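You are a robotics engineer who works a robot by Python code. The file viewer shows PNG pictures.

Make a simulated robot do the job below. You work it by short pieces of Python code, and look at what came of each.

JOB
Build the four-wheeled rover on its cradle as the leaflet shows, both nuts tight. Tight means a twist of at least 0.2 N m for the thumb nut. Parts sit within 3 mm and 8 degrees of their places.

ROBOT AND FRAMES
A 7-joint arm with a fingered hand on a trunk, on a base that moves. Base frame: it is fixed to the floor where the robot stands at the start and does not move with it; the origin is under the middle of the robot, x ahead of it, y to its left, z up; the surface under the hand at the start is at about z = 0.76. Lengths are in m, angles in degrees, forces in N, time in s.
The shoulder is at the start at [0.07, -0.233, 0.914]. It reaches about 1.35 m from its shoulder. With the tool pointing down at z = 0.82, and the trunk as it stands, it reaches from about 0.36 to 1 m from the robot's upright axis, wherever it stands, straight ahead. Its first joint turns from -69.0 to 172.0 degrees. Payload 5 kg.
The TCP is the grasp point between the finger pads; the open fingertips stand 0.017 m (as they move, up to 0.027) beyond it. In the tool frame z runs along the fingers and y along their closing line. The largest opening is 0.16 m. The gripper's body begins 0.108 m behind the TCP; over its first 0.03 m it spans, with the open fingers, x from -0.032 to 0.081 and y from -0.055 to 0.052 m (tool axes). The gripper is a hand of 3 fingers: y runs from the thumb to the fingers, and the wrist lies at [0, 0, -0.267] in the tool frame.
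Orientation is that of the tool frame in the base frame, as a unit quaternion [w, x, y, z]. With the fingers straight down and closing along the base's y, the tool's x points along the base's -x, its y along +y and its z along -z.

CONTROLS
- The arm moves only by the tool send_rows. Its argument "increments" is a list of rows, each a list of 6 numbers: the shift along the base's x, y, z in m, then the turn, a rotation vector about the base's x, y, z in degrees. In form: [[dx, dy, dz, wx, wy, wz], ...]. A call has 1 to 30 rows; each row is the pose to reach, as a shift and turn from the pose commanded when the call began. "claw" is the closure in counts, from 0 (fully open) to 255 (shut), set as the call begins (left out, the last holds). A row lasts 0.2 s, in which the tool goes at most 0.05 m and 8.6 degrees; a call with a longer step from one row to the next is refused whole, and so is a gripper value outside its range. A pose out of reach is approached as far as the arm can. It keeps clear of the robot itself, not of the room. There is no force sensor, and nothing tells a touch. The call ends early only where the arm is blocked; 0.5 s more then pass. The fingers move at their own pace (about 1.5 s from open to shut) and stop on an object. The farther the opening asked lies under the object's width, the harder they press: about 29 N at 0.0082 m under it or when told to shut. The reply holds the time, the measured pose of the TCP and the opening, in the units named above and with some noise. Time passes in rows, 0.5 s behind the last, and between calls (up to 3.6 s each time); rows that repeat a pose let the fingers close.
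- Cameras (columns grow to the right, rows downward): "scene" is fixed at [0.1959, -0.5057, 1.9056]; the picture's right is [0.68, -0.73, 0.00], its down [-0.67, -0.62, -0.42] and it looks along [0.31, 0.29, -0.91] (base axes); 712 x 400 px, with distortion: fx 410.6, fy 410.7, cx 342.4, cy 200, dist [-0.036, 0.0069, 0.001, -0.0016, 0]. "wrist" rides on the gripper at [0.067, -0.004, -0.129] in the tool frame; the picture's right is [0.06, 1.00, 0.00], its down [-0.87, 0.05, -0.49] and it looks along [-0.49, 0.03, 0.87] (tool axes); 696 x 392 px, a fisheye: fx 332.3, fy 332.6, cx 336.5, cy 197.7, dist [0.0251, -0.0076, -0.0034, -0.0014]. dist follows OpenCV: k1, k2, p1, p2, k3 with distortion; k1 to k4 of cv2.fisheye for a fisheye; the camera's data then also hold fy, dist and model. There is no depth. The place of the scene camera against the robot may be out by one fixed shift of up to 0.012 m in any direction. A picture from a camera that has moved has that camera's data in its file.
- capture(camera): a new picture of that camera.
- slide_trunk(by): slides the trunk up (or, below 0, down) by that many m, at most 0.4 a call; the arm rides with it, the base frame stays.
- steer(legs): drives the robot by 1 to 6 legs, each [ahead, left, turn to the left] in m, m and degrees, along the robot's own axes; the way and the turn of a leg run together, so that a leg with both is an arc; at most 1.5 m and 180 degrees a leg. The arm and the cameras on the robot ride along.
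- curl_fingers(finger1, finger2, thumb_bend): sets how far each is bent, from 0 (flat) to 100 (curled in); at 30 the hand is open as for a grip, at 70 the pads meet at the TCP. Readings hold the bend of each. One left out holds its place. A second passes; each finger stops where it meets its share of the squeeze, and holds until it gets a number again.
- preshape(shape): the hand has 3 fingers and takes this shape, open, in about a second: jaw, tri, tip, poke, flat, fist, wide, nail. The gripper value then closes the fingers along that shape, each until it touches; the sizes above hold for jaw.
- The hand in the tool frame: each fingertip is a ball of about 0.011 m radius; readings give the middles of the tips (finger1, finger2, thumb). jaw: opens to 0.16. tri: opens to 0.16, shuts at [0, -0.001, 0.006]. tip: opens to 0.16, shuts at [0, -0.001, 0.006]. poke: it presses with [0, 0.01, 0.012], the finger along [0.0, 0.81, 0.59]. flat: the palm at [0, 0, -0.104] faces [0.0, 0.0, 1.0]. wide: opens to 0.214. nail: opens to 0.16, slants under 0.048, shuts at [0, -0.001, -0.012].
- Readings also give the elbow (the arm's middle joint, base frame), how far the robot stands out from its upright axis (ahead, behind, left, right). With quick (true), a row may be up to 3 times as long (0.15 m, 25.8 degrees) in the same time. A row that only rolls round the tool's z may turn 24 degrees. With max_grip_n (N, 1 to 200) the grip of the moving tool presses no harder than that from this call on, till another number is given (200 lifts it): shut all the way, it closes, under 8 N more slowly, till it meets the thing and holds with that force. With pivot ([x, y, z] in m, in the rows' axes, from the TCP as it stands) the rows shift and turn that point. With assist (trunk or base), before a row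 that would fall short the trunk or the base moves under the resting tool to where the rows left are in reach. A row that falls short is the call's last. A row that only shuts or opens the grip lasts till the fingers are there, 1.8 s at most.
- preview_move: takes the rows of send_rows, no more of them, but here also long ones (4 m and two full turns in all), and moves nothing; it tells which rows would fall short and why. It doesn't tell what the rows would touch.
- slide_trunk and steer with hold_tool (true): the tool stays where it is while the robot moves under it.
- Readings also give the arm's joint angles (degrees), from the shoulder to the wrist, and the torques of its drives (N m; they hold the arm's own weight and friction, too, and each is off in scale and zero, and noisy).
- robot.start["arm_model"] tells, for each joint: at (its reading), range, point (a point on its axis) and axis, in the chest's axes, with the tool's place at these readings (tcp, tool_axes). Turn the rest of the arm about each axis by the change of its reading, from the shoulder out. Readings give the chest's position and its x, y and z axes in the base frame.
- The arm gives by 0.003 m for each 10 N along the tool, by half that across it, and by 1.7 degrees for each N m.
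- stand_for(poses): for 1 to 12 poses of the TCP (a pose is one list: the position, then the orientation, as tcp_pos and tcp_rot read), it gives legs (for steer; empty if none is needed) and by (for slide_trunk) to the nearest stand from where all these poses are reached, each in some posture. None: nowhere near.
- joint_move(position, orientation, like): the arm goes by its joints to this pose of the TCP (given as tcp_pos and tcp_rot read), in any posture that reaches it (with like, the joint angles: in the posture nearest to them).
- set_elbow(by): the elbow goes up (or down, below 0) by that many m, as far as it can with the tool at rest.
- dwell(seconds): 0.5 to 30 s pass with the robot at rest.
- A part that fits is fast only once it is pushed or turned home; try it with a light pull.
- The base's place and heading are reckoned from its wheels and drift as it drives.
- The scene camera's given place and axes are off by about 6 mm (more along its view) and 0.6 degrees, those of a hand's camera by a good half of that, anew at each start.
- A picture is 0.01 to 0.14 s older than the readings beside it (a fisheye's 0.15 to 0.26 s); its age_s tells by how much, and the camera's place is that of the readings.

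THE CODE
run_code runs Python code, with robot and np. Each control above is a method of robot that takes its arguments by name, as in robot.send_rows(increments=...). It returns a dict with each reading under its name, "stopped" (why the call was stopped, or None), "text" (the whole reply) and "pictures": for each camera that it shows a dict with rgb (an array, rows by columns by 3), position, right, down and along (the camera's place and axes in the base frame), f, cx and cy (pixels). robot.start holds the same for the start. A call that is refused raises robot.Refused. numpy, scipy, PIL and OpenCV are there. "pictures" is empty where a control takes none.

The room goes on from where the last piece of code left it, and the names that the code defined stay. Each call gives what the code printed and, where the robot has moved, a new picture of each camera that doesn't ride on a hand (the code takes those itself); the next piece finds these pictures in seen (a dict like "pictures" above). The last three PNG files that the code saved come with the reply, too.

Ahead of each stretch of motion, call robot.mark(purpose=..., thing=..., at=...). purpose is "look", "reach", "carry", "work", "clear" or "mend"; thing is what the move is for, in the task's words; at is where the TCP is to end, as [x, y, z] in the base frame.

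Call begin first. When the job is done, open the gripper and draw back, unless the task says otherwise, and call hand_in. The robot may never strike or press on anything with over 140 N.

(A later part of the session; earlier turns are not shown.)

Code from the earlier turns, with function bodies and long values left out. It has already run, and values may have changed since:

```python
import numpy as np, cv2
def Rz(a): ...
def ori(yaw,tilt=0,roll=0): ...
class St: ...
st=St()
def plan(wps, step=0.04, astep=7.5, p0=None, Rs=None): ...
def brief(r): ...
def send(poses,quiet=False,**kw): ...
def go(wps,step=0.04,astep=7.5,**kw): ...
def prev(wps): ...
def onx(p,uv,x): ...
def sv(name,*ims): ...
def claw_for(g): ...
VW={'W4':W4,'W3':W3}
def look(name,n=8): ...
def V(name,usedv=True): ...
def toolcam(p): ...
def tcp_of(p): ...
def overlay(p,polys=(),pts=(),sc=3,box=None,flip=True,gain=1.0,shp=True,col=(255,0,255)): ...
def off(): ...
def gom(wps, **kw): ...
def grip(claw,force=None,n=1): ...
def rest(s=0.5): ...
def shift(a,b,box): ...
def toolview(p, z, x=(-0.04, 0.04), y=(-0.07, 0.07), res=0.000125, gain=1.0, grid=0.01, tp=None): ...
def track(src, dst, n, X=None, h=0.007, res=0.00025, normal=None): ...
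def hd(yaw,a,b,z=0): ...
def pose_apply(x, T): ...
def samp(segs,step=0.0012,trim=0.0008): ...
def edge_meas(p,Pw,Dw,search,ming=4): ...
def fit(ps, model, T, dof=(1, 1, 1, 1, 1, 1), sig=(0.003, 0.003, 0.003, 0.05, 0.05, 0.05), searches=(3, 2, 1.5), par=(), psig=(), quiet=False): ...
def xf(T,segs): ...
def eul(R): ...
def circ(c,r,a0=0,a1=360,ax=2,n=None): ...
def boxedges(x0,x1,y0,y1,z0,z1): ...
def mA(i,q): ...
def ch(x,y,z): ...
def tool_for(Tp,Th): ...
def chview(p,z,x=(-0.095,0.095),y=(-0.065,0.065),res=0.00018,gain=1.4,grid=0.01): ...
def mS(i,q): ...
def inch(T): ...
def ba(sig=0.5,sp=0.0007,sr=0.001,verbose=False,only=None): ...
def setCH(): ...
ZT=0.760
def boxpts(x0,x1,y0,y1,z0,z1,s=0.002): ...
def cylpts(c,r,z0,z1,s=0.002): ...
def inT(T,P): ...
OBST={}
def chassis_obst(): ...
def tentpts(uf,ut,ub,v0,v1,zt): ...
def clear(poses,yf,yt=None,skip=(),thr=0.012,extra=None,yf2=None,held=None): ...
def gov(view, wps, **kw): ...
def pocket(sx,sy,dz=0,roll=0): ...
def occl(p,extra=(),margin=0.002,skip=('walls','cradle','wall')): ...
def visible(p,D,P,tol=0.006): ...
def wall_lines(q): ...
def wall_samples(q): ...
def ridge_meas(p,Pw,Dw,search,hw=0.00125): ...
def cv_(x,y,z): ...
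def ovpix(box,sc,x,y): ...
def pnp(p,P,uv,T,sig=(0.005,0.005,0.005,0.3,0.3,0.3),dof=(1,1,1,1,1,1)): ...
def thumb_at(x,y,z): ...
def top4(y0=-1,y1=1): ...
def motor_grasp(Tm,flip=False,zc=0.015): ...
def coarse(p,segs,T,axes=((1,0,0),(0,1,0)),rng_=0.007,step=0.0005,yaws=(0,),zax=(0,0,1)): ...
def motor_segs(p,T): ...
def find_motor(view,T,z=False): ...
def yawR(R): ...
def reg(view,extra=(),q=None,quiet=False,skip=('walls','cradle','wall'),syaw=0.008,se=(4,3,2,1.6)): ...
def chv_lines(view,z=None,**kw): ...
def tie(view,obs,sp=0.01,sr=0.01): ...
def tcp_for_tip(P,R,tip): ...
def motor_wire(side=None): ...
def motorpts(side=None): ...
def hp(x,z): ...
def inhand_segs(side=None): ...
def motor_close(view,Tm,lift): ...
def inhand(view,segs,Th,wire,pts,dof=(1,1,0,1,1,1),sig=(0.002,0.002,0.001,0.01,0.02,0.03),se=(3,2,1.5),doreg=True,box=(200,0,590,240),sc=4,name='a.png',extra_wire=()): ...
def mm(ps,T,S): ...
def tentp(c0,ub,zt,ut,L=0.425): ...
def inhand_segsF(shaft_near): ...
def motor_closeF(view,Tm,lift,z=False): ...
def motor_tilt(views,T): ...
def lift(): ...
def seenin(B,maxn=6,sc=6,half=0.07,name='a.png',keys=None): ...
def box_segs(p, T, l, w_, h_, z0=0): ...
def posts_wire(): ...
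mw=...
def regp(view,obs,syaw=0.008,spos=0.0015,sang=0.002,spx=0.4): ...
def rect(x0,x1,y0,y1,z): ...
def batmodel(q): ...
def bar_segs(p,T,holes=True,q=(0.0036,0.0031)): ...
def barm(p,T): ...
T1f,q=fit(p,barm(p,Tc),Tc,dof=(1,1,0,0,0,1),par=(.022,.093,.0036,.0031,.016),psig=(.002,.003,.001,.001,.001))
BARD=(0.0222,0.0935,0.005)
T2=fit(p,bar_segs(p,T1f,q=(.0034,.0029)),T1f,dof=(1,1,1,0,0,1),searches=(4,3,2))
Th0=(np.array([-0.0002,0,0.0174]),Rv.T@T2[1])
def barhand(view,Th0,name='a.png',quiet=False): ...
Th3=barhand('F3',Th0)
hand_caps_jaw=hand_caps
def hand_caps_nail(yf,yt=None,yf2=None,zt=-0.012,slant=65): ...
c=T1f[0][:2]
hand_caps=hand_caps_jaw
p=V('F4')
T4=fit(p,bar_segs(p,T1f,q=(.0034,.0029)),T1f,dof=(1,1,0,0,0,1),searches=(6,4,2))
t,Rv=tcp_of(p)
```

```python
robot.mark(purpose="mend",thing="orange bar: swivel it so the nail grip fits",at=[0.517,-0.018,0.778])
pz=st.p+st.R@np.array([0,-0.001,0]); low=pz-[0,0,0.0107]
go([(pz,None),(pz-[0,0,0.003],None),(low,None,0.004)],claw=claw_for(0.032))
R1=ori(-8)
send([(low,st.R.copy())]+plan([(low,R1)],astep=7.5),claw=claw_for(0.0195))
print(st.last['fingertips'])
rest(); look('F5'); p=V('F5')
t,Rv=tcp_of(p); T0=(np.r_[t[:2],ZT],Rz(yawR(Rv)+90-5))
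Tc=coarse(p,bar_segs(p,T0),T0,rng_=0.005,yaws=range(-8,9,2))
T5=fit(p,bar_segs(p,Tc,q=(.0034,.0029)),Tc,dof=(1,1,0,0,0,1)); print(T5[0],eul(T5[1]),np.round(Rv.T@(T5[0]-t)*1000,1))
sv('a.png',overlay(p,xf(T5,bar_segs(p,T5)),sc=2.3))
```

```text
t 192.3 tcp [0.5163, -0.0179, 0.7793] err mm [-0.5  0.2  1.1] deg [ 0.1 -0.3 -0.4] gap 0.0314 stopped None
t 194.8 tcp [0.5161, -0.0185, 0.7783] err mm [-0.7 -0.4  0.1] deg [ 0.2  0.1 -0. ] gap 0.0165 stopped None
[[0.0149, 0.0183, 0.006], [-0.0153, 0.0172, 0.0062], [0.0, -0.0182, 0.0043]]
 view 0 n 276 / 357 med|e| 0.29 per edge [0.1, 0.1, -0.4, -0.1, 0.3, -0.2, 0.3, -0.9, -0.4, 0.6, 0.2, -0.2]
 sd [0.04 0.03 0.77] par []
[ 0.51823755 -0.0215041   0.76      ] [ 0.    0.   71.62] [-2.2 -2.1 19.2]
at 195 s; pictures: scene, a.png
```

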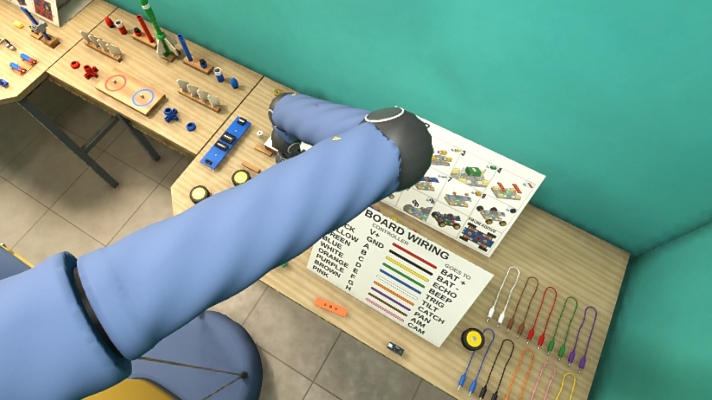

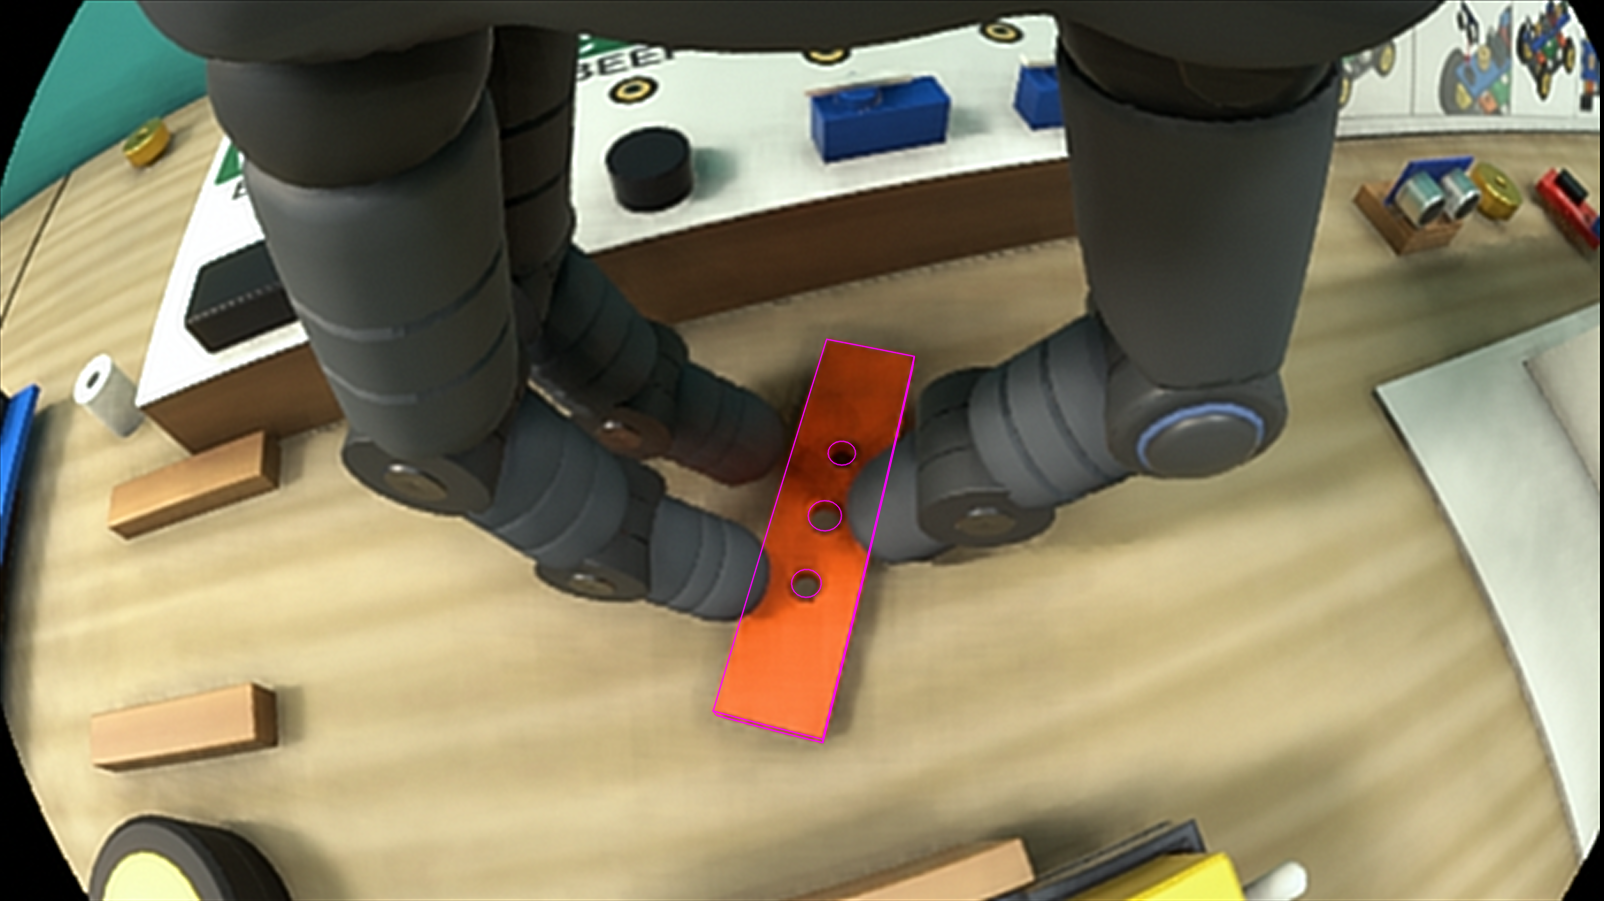

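```python
Rbar=ori(eul(T5[1])[2]-90); c=T5[0][:2]
print(clear([(np.r_[c,0.82],Rbar)],0.091,thr=0.04)['testboard'])
robot.mark(purpose="reach",thing="orange bar (far)",at=[c[0],c[1],0.762])
gov('F5',[(np.r_[t[:2],0.79],None,0.012),(np.r_[c,0.822],Rbar,0.02)],claw=claw_for(0.03))
r=robot.preshape(shape='nail'); st.last=r; print(r['text'])
r=grip(claw_for(0.032)); print(r['text'])
rest(); look('F6'); p=V('F6')
sv('a.png',overlay(p,xf(T5,bar_segs(p,T5)),sc=2.3,gain=1.3))
```

```text
clear: {'testboard': (10.9, 'f2tip', 0)} of 1
(np.float64(0.010882548596921128), np.str_('f2tip'), 0)
t 196.9 tcp [0.5192, -0.0219, 0.8203] err mm [ 0.6 -1.5 -0.7] deg [0.2 0.  0. ] gap 0.0301 stopped None
clock: 197.8
tcp_pos: [0.5188, -0.0221, 0.82]
tcp_rot: [0.001, 0.157, 0.988, 0.002]
finger_gap: 0.1594
shape: nail
bend: [31.0, 31.0, 32.0]
fingertips: [[0.0152, 0.0888, 0.0071], [-0.0148, 0.0863, 0.0073], [0.0006, -0.0896, 0.006]]
joint angles: [80.4, 27.4, -121.2, 93.3, -54.7, -11.0, 96.2]
joint torques: [49.16, -1.26, 18.69, 4.16, 0.22, -0.8, 0.63]
elbow: [0.465, -0.3619, 1.4304]
trunk travel left (down, up): [-0.928, 0.012]
robot x, y, heading: [-0.1992, -0.0421, 12.8]
stands out: [0.79, 0.28, 0.28, 0.567]
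chest position: [-0.19, -0.0453, 1.5354]
chest axes: [[0.9743, 0.2252, -0.0049], [-0.2251, 0.9743, 0.0033], [0.0055, -0.0022, 1.0]]
t 200.6 tcp [0.5193, -0.0218, 0.8202] err mm [ 0.7 -1.4 -0.8] deg [0.3 0.1 0.2] gap 0.0329 stopped None
   tips [[0.015, 0.0255, -0.0124], [-0.0155, 0.0263, -0.0111], [0.0001, -0.0294, -0.0121]] bend [67.0, 67.0, 52.0]
clock: 200.6
tcp_pos: [0.5193, -0.0218, 0.8202]
tcp_rot: [0.001, 0.158, 0.987, 0.002]
finger_gap: 0.0329
shape: nail
bend: [67.0, 67.0, 52.0]
fingertips: [[0.015, 0.0255, -0.0124], [-0.0155, 0.0263, -0.0111], [0.0001, -0.0294, -0.0121]]
joint angles: [80.4, 27.4, -121.1, 93.3, -54.7, -11.0, 96.2]
joint torques: [47.93, -1.8, 17.85, 4.65, -0.24, -0.47, 0.6]
elbow: [0.465, -0.3619, 1.4304]
joints allow a turn about the tool's z of: [80.0, -280.0]
trunk travel left (down, up): [-0.928, 0.012]
robot x, y, heading: [-0.1992, -0.042, 12.8]
stands out: [0.79, 0.28, 0.28, 0.566]
chest position: [-0.1899, -0.0452, 1.5354]
chest axes: [[0.9743, 0.2252, -0.0049], [-0.2252, 0.9743, 0.0033], [0.0055, -0.0021, 1.0]]
at 201 s; pictures: scene, a.png
```

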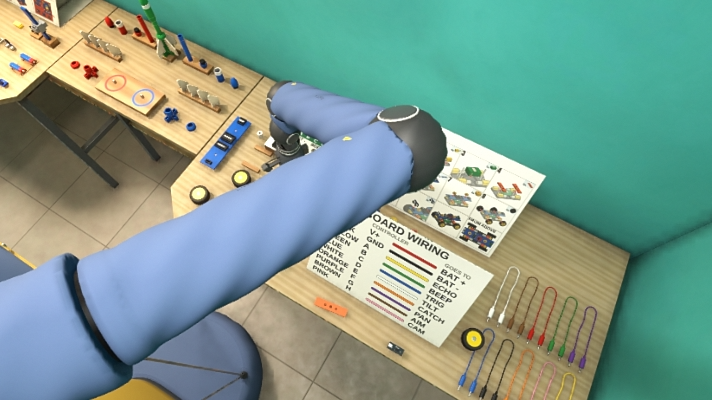

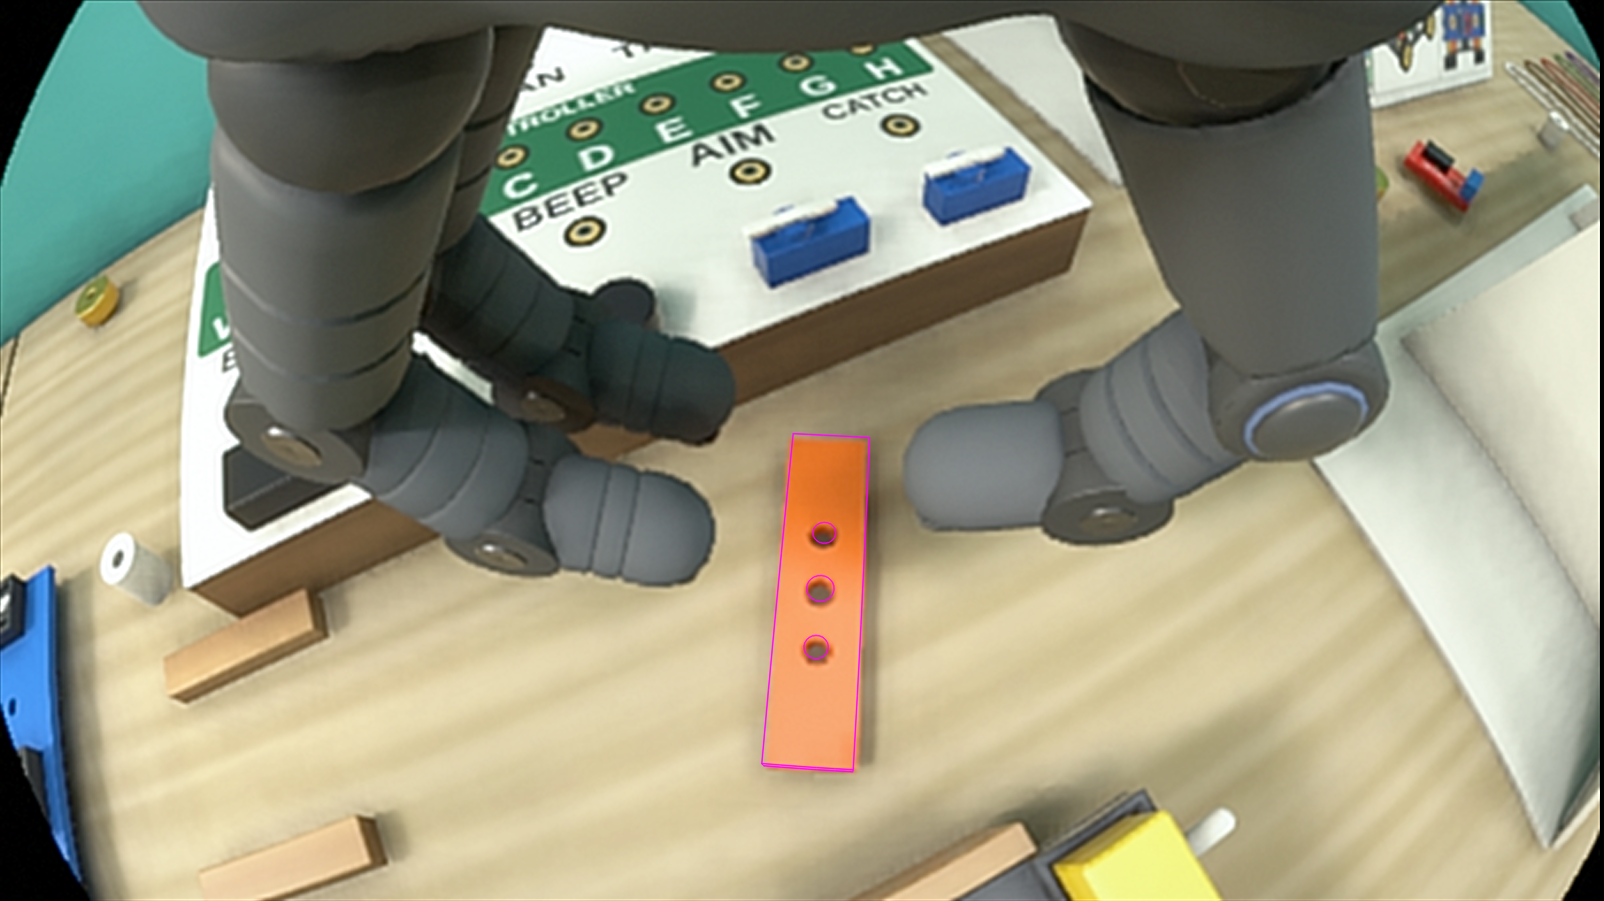

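```python
pt=toolcam(VW['F6']); bx=(0,0,696,392)
for nm,xy,x in (('f1dip',(500,553),.026),('f1pip',(292,447),.028),('f2dip',(540,405),-.004),('thdip',(1107,517),.013),('thpip',(1305,420),.016),('f2nail',(714,440),-.008),('thnail',(928,524),.008)):
    print(nm,np.round(onx(pt,ovpix(bx,2.3,*xy),x)*1000,1))
print([(n,np.round(a*1000),np.round(b*1000)) for n,a,b,r in hand_caps_nail(0.026,0.029,slant=75)[:9:1] if n[:2]!='f2'])
p=V('F6'); T6=fit(p,bar_segs(p,T5,q=(.0034,.0029)),T5,dof=(1,1,0,0,0,1)); t,Rv=tcp_of(p); print(T6[0],eul(T6[1]),np.round(Rv.T@(T6[0]-t)*1000,1))
sv('a.png',overlay(p,[],sc=7,box=(220,120,450,260),gain=1.6))
```

```text
f1dip [ 26.   50.9 -22.9]
f1pip [ 28.   68.8 -60. ]
f2dip [ -4.   51.1 -22.5]
thdip [ 13.  -51.1 -22.8]
thpip [ 16.  -67.9 -60.3]
f2nail [-8.  20.4 -6. ]
thnail [  8.  -22.1  -6.3]
[('f1tip', array([ 15.,  26., -12.]), array([ 15.,  51., -19.])), ('f1mid', array([ 15.,  51., -19.]), array([ 15.,  71., -54.])), ('f1prox', array([ 15.,  71., -54.]), array([  15.,   38., -105.])), ('thtip', array([  0., -29., -12.]), array([  0., -53., -18.])), ('thmid', array([  0., -53., -18.]), array([  0., -71., -57.])), ('thprox', array([  0., -71., -57.]), array([   0.,  -38., -105.]))]
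 view 0 n 247 / 276 med|e| 0.2 per edge [0.0, -0.9, -0.4, 0.2, -0.1, 1.0, None, -0.2, -0.4, -0.3]
 sd [0.05 0.03 1.01] par []
[ 0.5169086  -0.02114705  0.76      ] [ 0.    0.   72.71] [ 1.8 -0.9 58.9]
at 201 s; pictures: a.png
```

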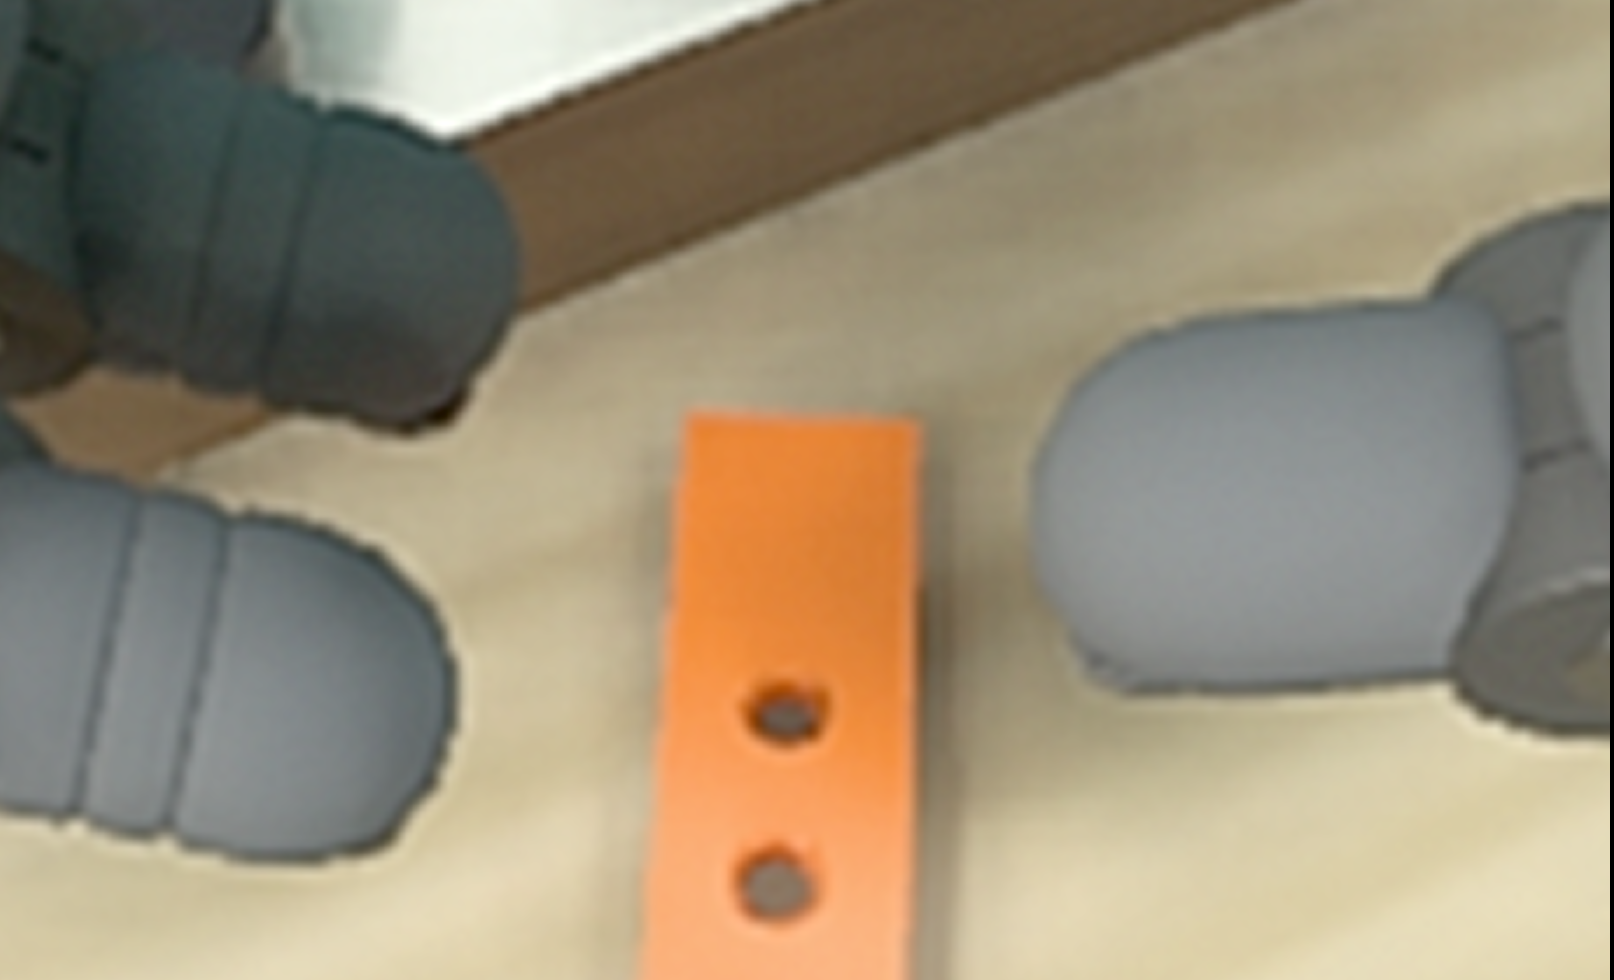

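```python
Rbar=ori(eul(T6[1])[2]-90); c=T6[0]+Rbar@np.array([0,0.0009,0])
hand_caps=hand_caps_nail
clear([(np.r_[c[:2],0.760],Rbar)],0.026,0.029,thr=0.03)
gov('F6',[(np.r_[c[:2],0.78],Rbar,0.02),(np.r_[c[:2],0.767],None,0.007),(np.r_[c[:2],0.7605],None,0.0022)])
print(st.last['fingertips'])
rest(); look('F7'); p=V('F7'); brief(st.last)
T7=fit(p,bar_segs(p,T6,q=(.0034,.0029)),T6,dof=(1,1,1,0,0,1),searches=(4,3,2)); t,Rv=tcp_of(p); print(T7[0],np.round(Rv.T@(T7[0]-t)*1000,1),eul(Rv.T@T7[1]))
sv('a.png',overlay(p,xf(T7,bar_segs(p,T7)),sc=4,box=(190,50,500,290),gain=1.3))
```

```text
clear: {'testboard': (14.8, 'f2prox', 0), 'table': (0.5, 'thtip', 0)} of 1
t 202.8 tcp [0.5174, -0.023, 0.7629] err mm [ 0.4 -3.3  0.3] deg [ 0.5  0.  -0.4] gap 0.0329 stopped None
[[0.015, 0.0255, -0.0124], [-0.0139, 0.0272, -0.0102], [0.0, -0.0279, -0.0128]]
t 203.3 tcp [0.5174, -0.0229, 0.7629] err mm [ 0.4 -3.2  0.3] deg [ 0.5  0.  -0.4] gap 0.0329 stopped None
 view 0 n 248 / 276 med|e| 0.21 per edge [-0.1, -2.0, -0.1, 0.2, -0.1, 1.5, -2.1, -0.2, -0.1, -0.2]
 sd [0.06 0.02 0.12 0.76] par []
[ 0.5169251  -0.02127043  0.76109947] [-0.3  0.   0.7] [179.97  -0.29  89.57]
at 203 s; pictures: scene, a.png
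```

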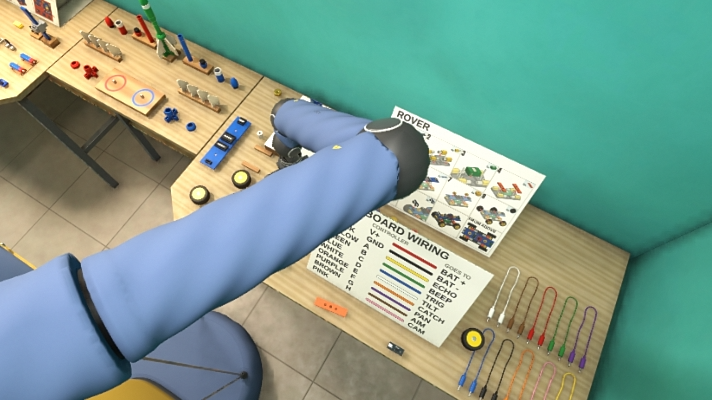

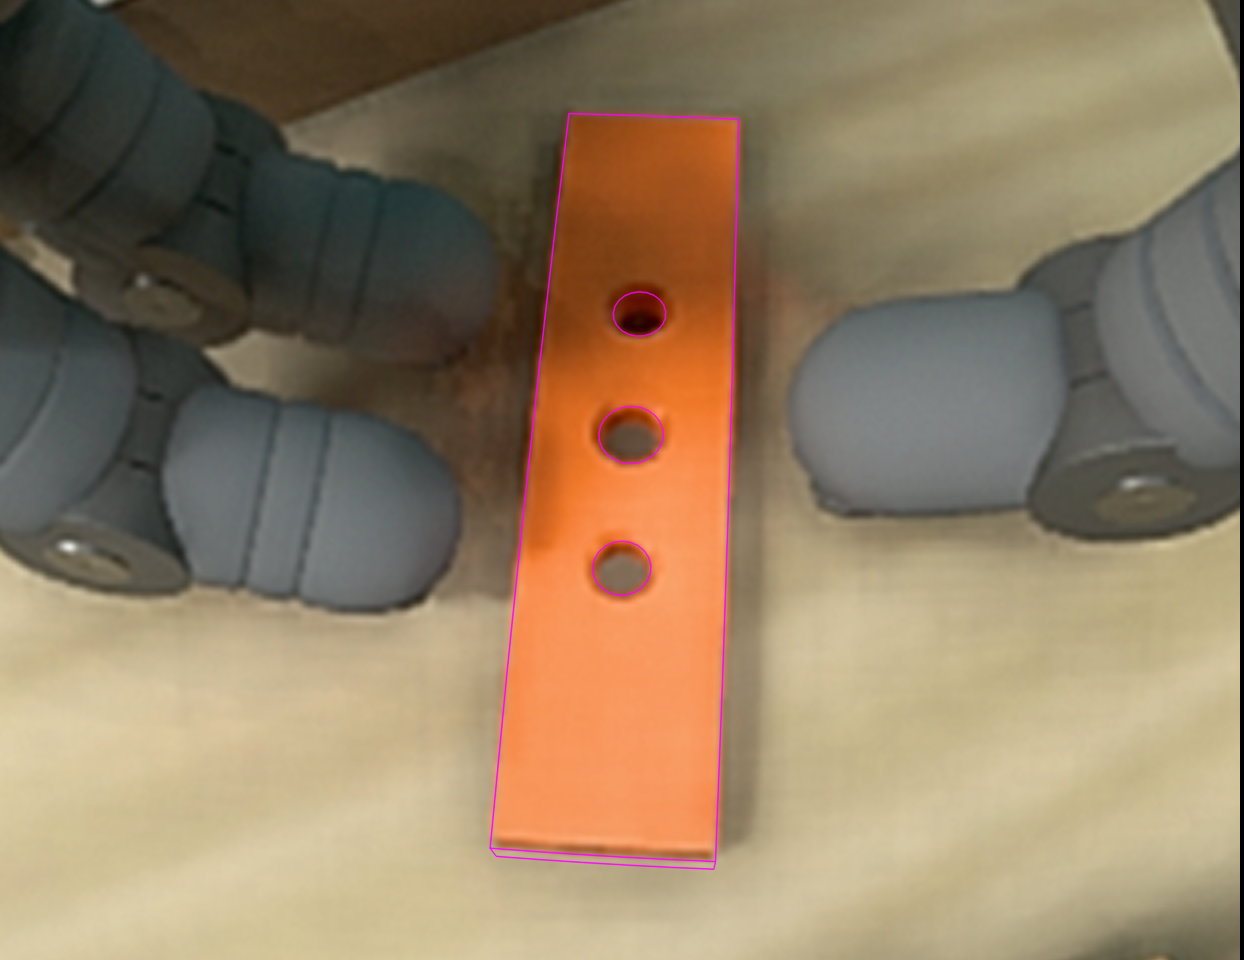

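```python
send([(st.p-[0,0,0.0006],st.R.copy())]*4,claw=255,max_grip_n=5); print(st.last['fingertips'])
rest(); look('F8'); print(st.last['fingertips'],st.last['finger_gap'])
Th8=barhand('F8',(Rv.T@(T7[0]-t),Rv.T@T7[1]))
```

```text
t 205.3 tcp [0.5179, -0.0206, 0.7623] err mm [ 0.9 -0.9  0.3] deg [ 0.5  0.  -0.4] gap 0.0112 stopped None
[[0.0151, 0.0147, -0.011], [-0.0149, 0.015, -0.0112], [-0.0003, -0.0216, -0.0128]]
[[0.0151, 0.0147, -0.011], [-0.0149, 0.015, -0.0112], [-0.0003, -0.0216, -0.0128]] 0.0111
 view 0 n 82 / 250 med|e| 0.32 per edge [-0.0, 0.2, -0.0, 0.3, -0.2, 0.1, -0.1]
 sd [ 0.16  0.09  0.42 17.16  6.91  2.56] par []
 in hand [-2.4 -0.2  5.9] [ 0.18 -2.83 -0.26]
at 206 s; pictures: scene, a.png
```

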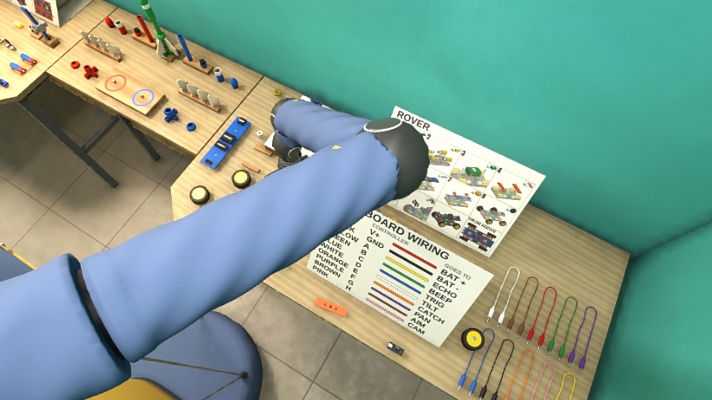

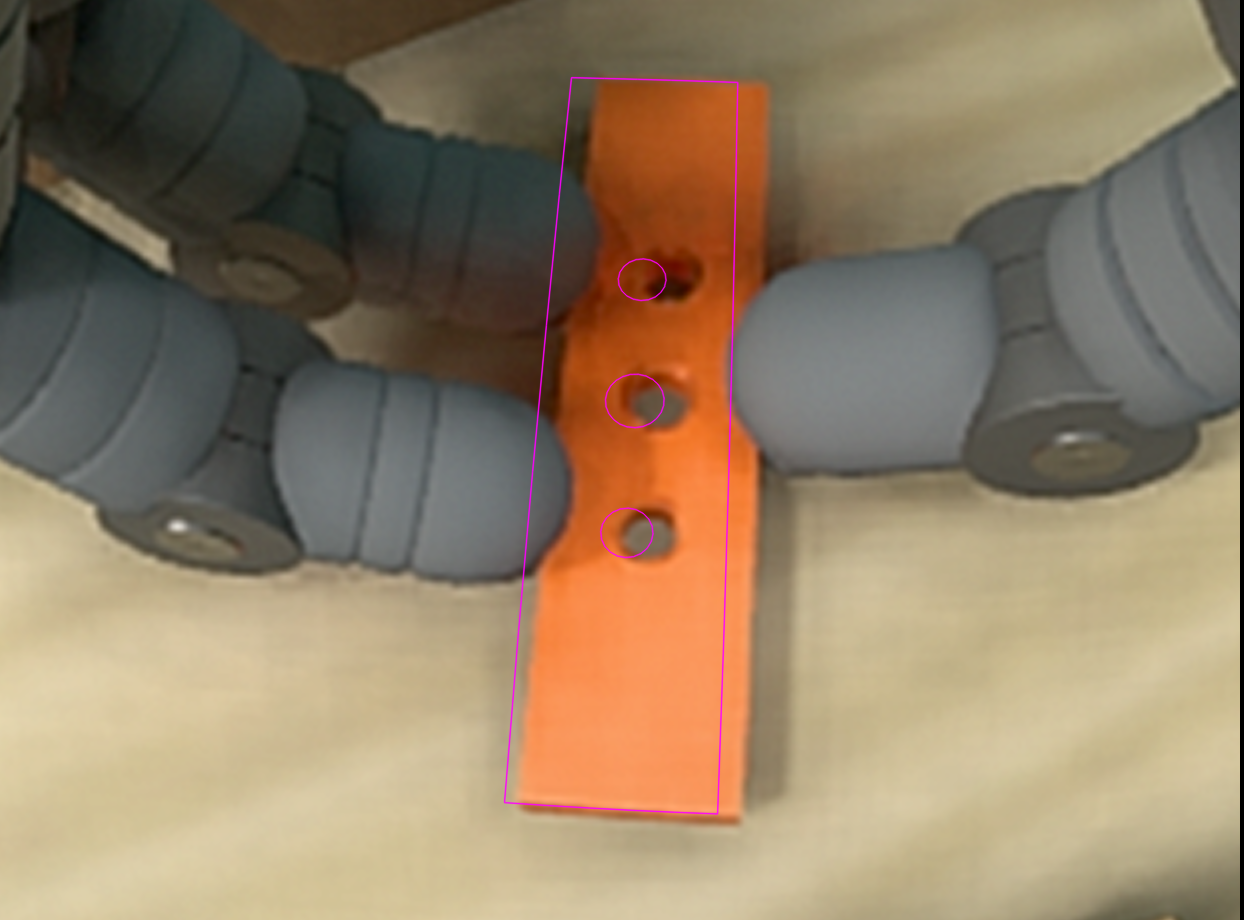

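```python
robot.mark(purpose="carry",thing="orange bar onto the far stud",at=list(ch(0.054,0,0.03)))
go([(st.p+[0,0,0.024],None,0.008)]); print(st.last['fingertips'])
rest(); look('F9')
SGB=rect(-BARD[0]/2,BARD[0]/2,-BARD[1]/2,BARD[1]/2,0.005)+[circ((0,0,0.005),.0036),circ((0,0.0161,0.005),.0031),circ((0,-0.0161,0.005),.0031)]
def barhand(view,Th0,name='a.png',rng=0.005):
    p=toolcam(VW[view]); T=coarse(p,SGB,Th0,rng_=rng,yaws=(-3,-2,-1,0,1,2,3)) if rng else Th0
    T=fit(p,SGB,T,dof=(1,1,1,1,1,1),sig=(.002,.002,.002,.1,.03,.03),searches=(4,3,2,1.5)); print(' in hand',np.round(T[0]*1000,1),eul(T[1]@Th0[1].T))
    if name: sv(name,overlay(p,xf(T,SGB+boxedges(-BARD[0]/2,BARD[0]/2,-BARD[1]/2,BARD[1]/2,0,0.005)),sc=5,box=(230,60,450,290),gain=1.3),overlay(p,[],sc=5,box=(290,60,390,290),gain=1.3))
    return T
Thb0=(Rv.T@(T7[0]-t),Rv.T@T7[1])
Th9=barhand('F9',Thb0)
```

```text
t 206.8 tcp [0.517, -0.0229, 0.7866] err mm [-0.  -3.2  0.6] deg [ 0.5  0.  -0.4] gap 0.0111 stopped None
[[0.0151, 0.0147, -0.011], [-0.0149, 0.015, -0.0112], [0.0006, -0.0217, -0.012]]
 view 0 n 188 / 253 med|e| 0.19 per edge [-0.1, 0.0, 0.1, -0.0, 0.4, 0.2, -0.8]
 sd [ 0.1   0.07  0.21 15.49  3.4   0.82] par []
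 in hand [-0.1 -3.   1.4] [0.74 0.24 0.82]
at 207 s; pictures: scene, a.png
```

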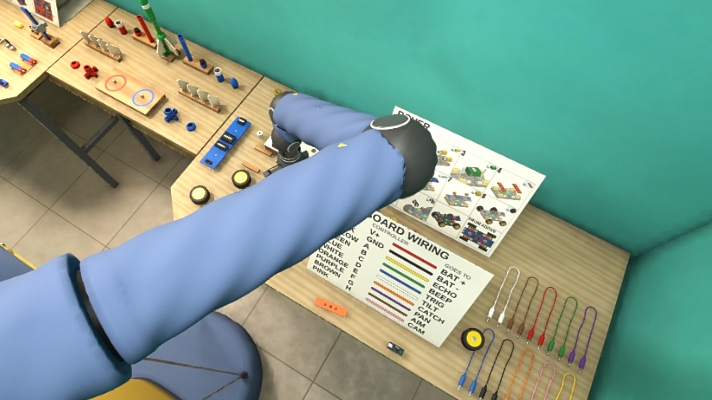

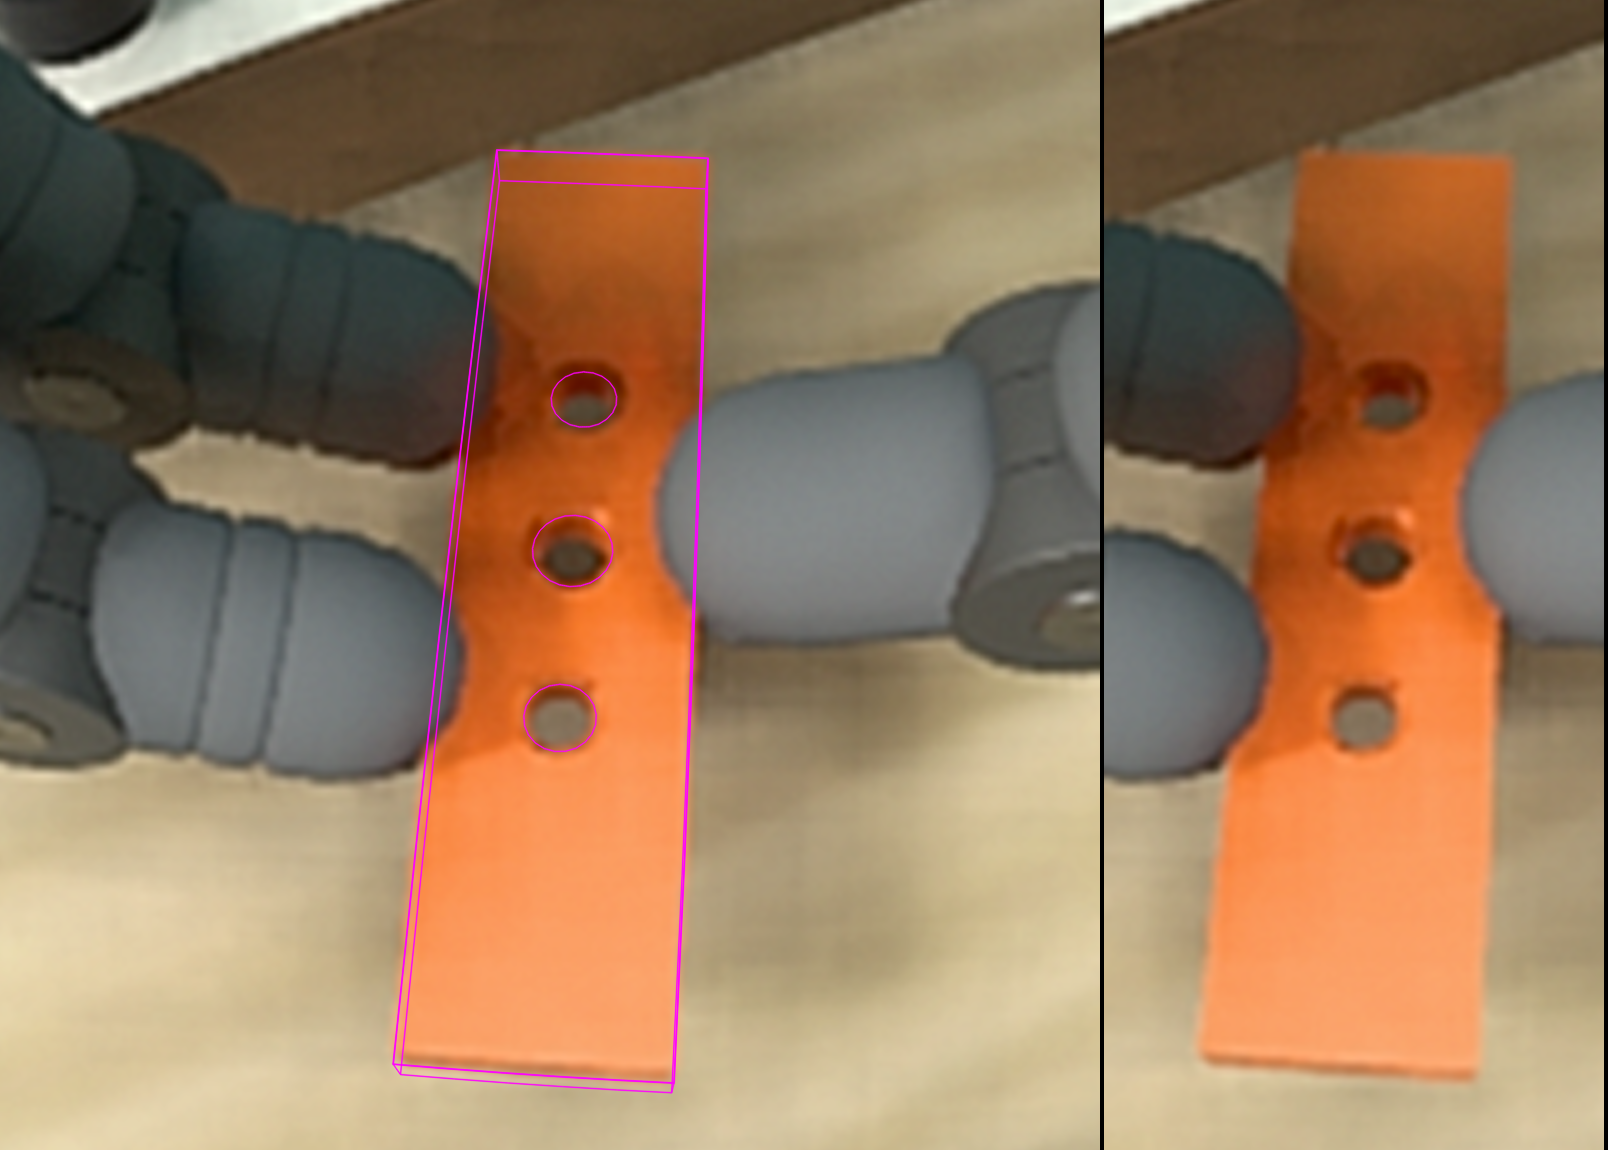

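```python
bF=(0,0,250,260)
sv('a.png',overlay(V('F1'),xf(st.CH,posts_wire())+mw,sc=6,box=(0,0,250,260),gain=1.2))
```

```text
at 207 s; pictures: a.png
```

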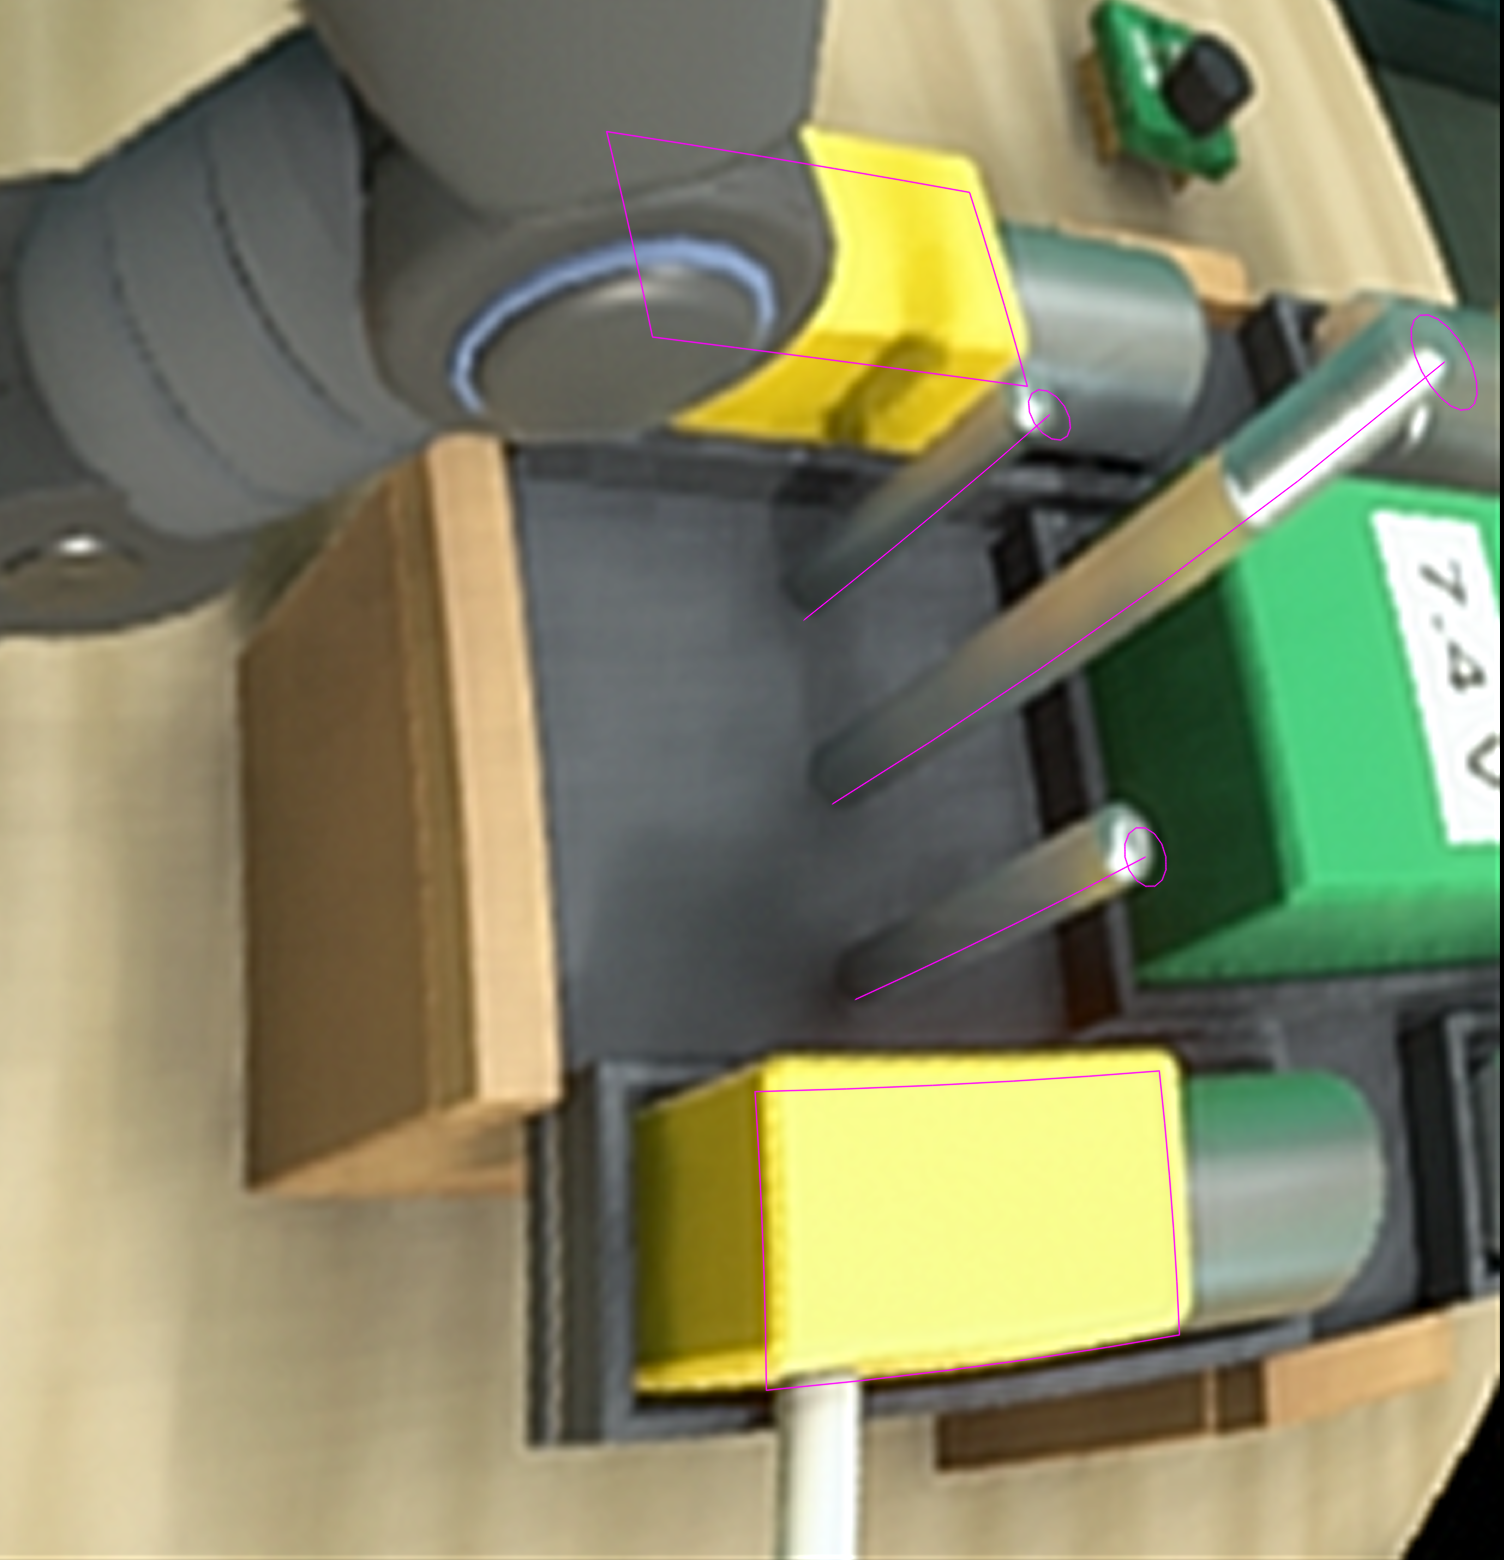

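```python
FZ=0.003
for k,(sx,sy) in dict(motNR=(-1,-1),motFL=(1,1),motNL=(-1,1),motFR=(1,-1)).items(): OBST[k]=OBST[k]+[0,0,FZ-0.001]
BARD=(0.0222,0.0928,0.005)
SGB=[[(s*BARD[0]/2,-BARD[1]/2,0.005),(s*BARD[0]/2,BARD[1]/2,0.005)] for s in(-1,1)]
def barsegs(Th):
    s=np.sign((Th[1]@[0,1,0])[0])  # end of the bar on the camera's side
    return SGB+[[(-BARD[0]/2,s*BARD[1]/2,0),(BARD[0]/2,s*BARD[1]/2,0)],[(-BARD[0]/2,-s*BARD[1]/2,0.005),(BARD[0]/2,-s*BARD[1]/2,0.005)]]
holesW=[circ((0,0,0.005),.0036),circ((0,0.0161,0.005),.0031),circ((0,-0.0161,0.005),.0031)]
barW=boxedges(-BARD[0]/2,BARD[0]/2,-BARD[1]/2,BARD[1]/2,0,0.005)+holesW
barpts=boxpts(-BARD[0]/2,BARD[0]/2,-BARD[1]/2,BARD[1]/2,0,0.005)
def barhand(view,Th0,name='a.png',rng=0.004):
    p=toolcam(VW[view]); sg=barsegs(Th0); T=coarse(p,sg,Th0,rng_=rng,yaws=(-3,-2,-1,0,1,2,3)) if rng else Th0
    T=fit(p,sg,T,dof=(1,1,1,1,1,1),sig=(.002,.002,.0005,.01,.01,.03),searches=(3,2,1.5)); print(' in hand',np.round(T[0]*1000,1),eul(T[1]@Th0[1].T))
    if name: sv(name,overlay(p,xf(T,barW),sc=5,box=(230,60,450,290),gain=1.3))
    return T
ThR=barhand('F9',(Th9[0],Thb0[1]),name=None)
Tp=(ch(0.054,0,0.0745),st.CH[1].copy()); pH,RH=tool_for(Tp,ThR); print(pH,yawR(RH),eul(RH))
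wps=[(st.p+[0,0,0.05],ori(-24),0.025),(np.r_[st.p[:2]-[0.02,0.003],0.882],ori(-52),0.03),(pH+cv_(20,0,6),RH,0.025),(pH+cv_(0,0,3),None,0.012),(pH,None,0.003)]
P_=plan(wps,0.04,7); print(len(P_)); clear(P_,0.015,0.0217,held=inT(ThR,barpts),thr=0.03); prev(wps)
```

```text
view 0 n 151 / 190 med|e| 0.16 per edge [-0.0, 0.0, 0.0, -0.0]
 sd [0.07 0.04 0.2  8.45 3.62 0.8 ] par []
 in hand [-0.5 -3.   1.2] [0.21 0.56 0.82]
[ 0.40901974 -0.0231814   0.87642567] -77.04137356137377 [179.52   0.54 102.95]
13
  clear: {'studs': (5.8, 'held', 12), 'cradle': (27.8, 'held', 0)} of 13
every row is in reach
fingertips at the last pose, as now bent (base frame): [[0.421, -0.006, 0.887], [0.427, -0.035, 0.887], [0.388, -0.029, 0.888]]
at 207 s; pictures: scene
```

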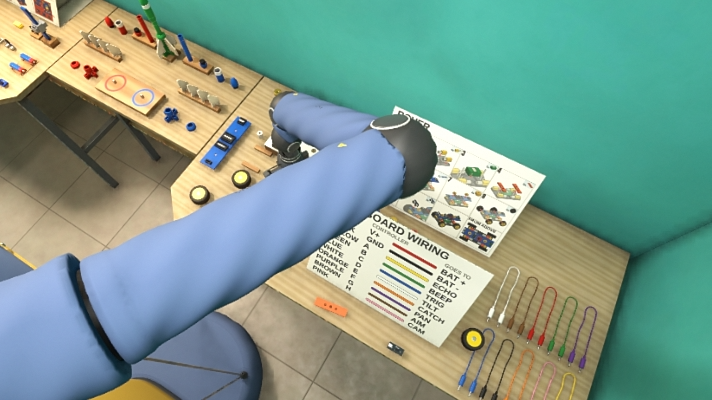

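```python
go(wps,astep=7); rest(); look('G1')
ThR=barhand('G1',ThR,name=None,rng=0.002)
t,Rv=tcp_of(V('G1')); Tw=(t+Rv@ThR[0],Rv@ThR[1]); print(inch(Tw))
sv('a.png',overlay(V('G1'),xf(st.CH,posts_wire())+xf(Tw,barW),sc=2.3,gain=1.3))
bN=(40,90,200,230); sv('b.png',overlay(V('G1'),xf(st.CH,posts_wire()),sc=8,box=bN,gain=1.3))
bH=(310,130,365,215); sv('c.png',overlay(V('G1'),xf(st.CH,posts_wire())[4:5],sc=12,box=bH,gain=1.5),overlay(V('G1'),[],sc=12,box=bH,gain=1.5))
```

```text
t 210.1 tcp [0.4101, -0.0242, 0.8764] err mm [ 1.1 -1.  -0. ] deg [0.1 0.1 0.1] gap 0.0111 stopped None
 view 0 n 151 / 190 med|e| 0.21 per edge [-0.0, -0.0, 0.0, -0.0]
 sd [0.08 0.04 0.21 8.51 3.87 0.82] par []
 in hand [-0.5 -3.2  0.8] [-0.01 -0.61 -0.01]
(array([53.6, -1.6, 74.5]), array([-0.37,  0.28,  0.13]))
at 211 s; pictures: scene, a.png, b.png, c.png
```

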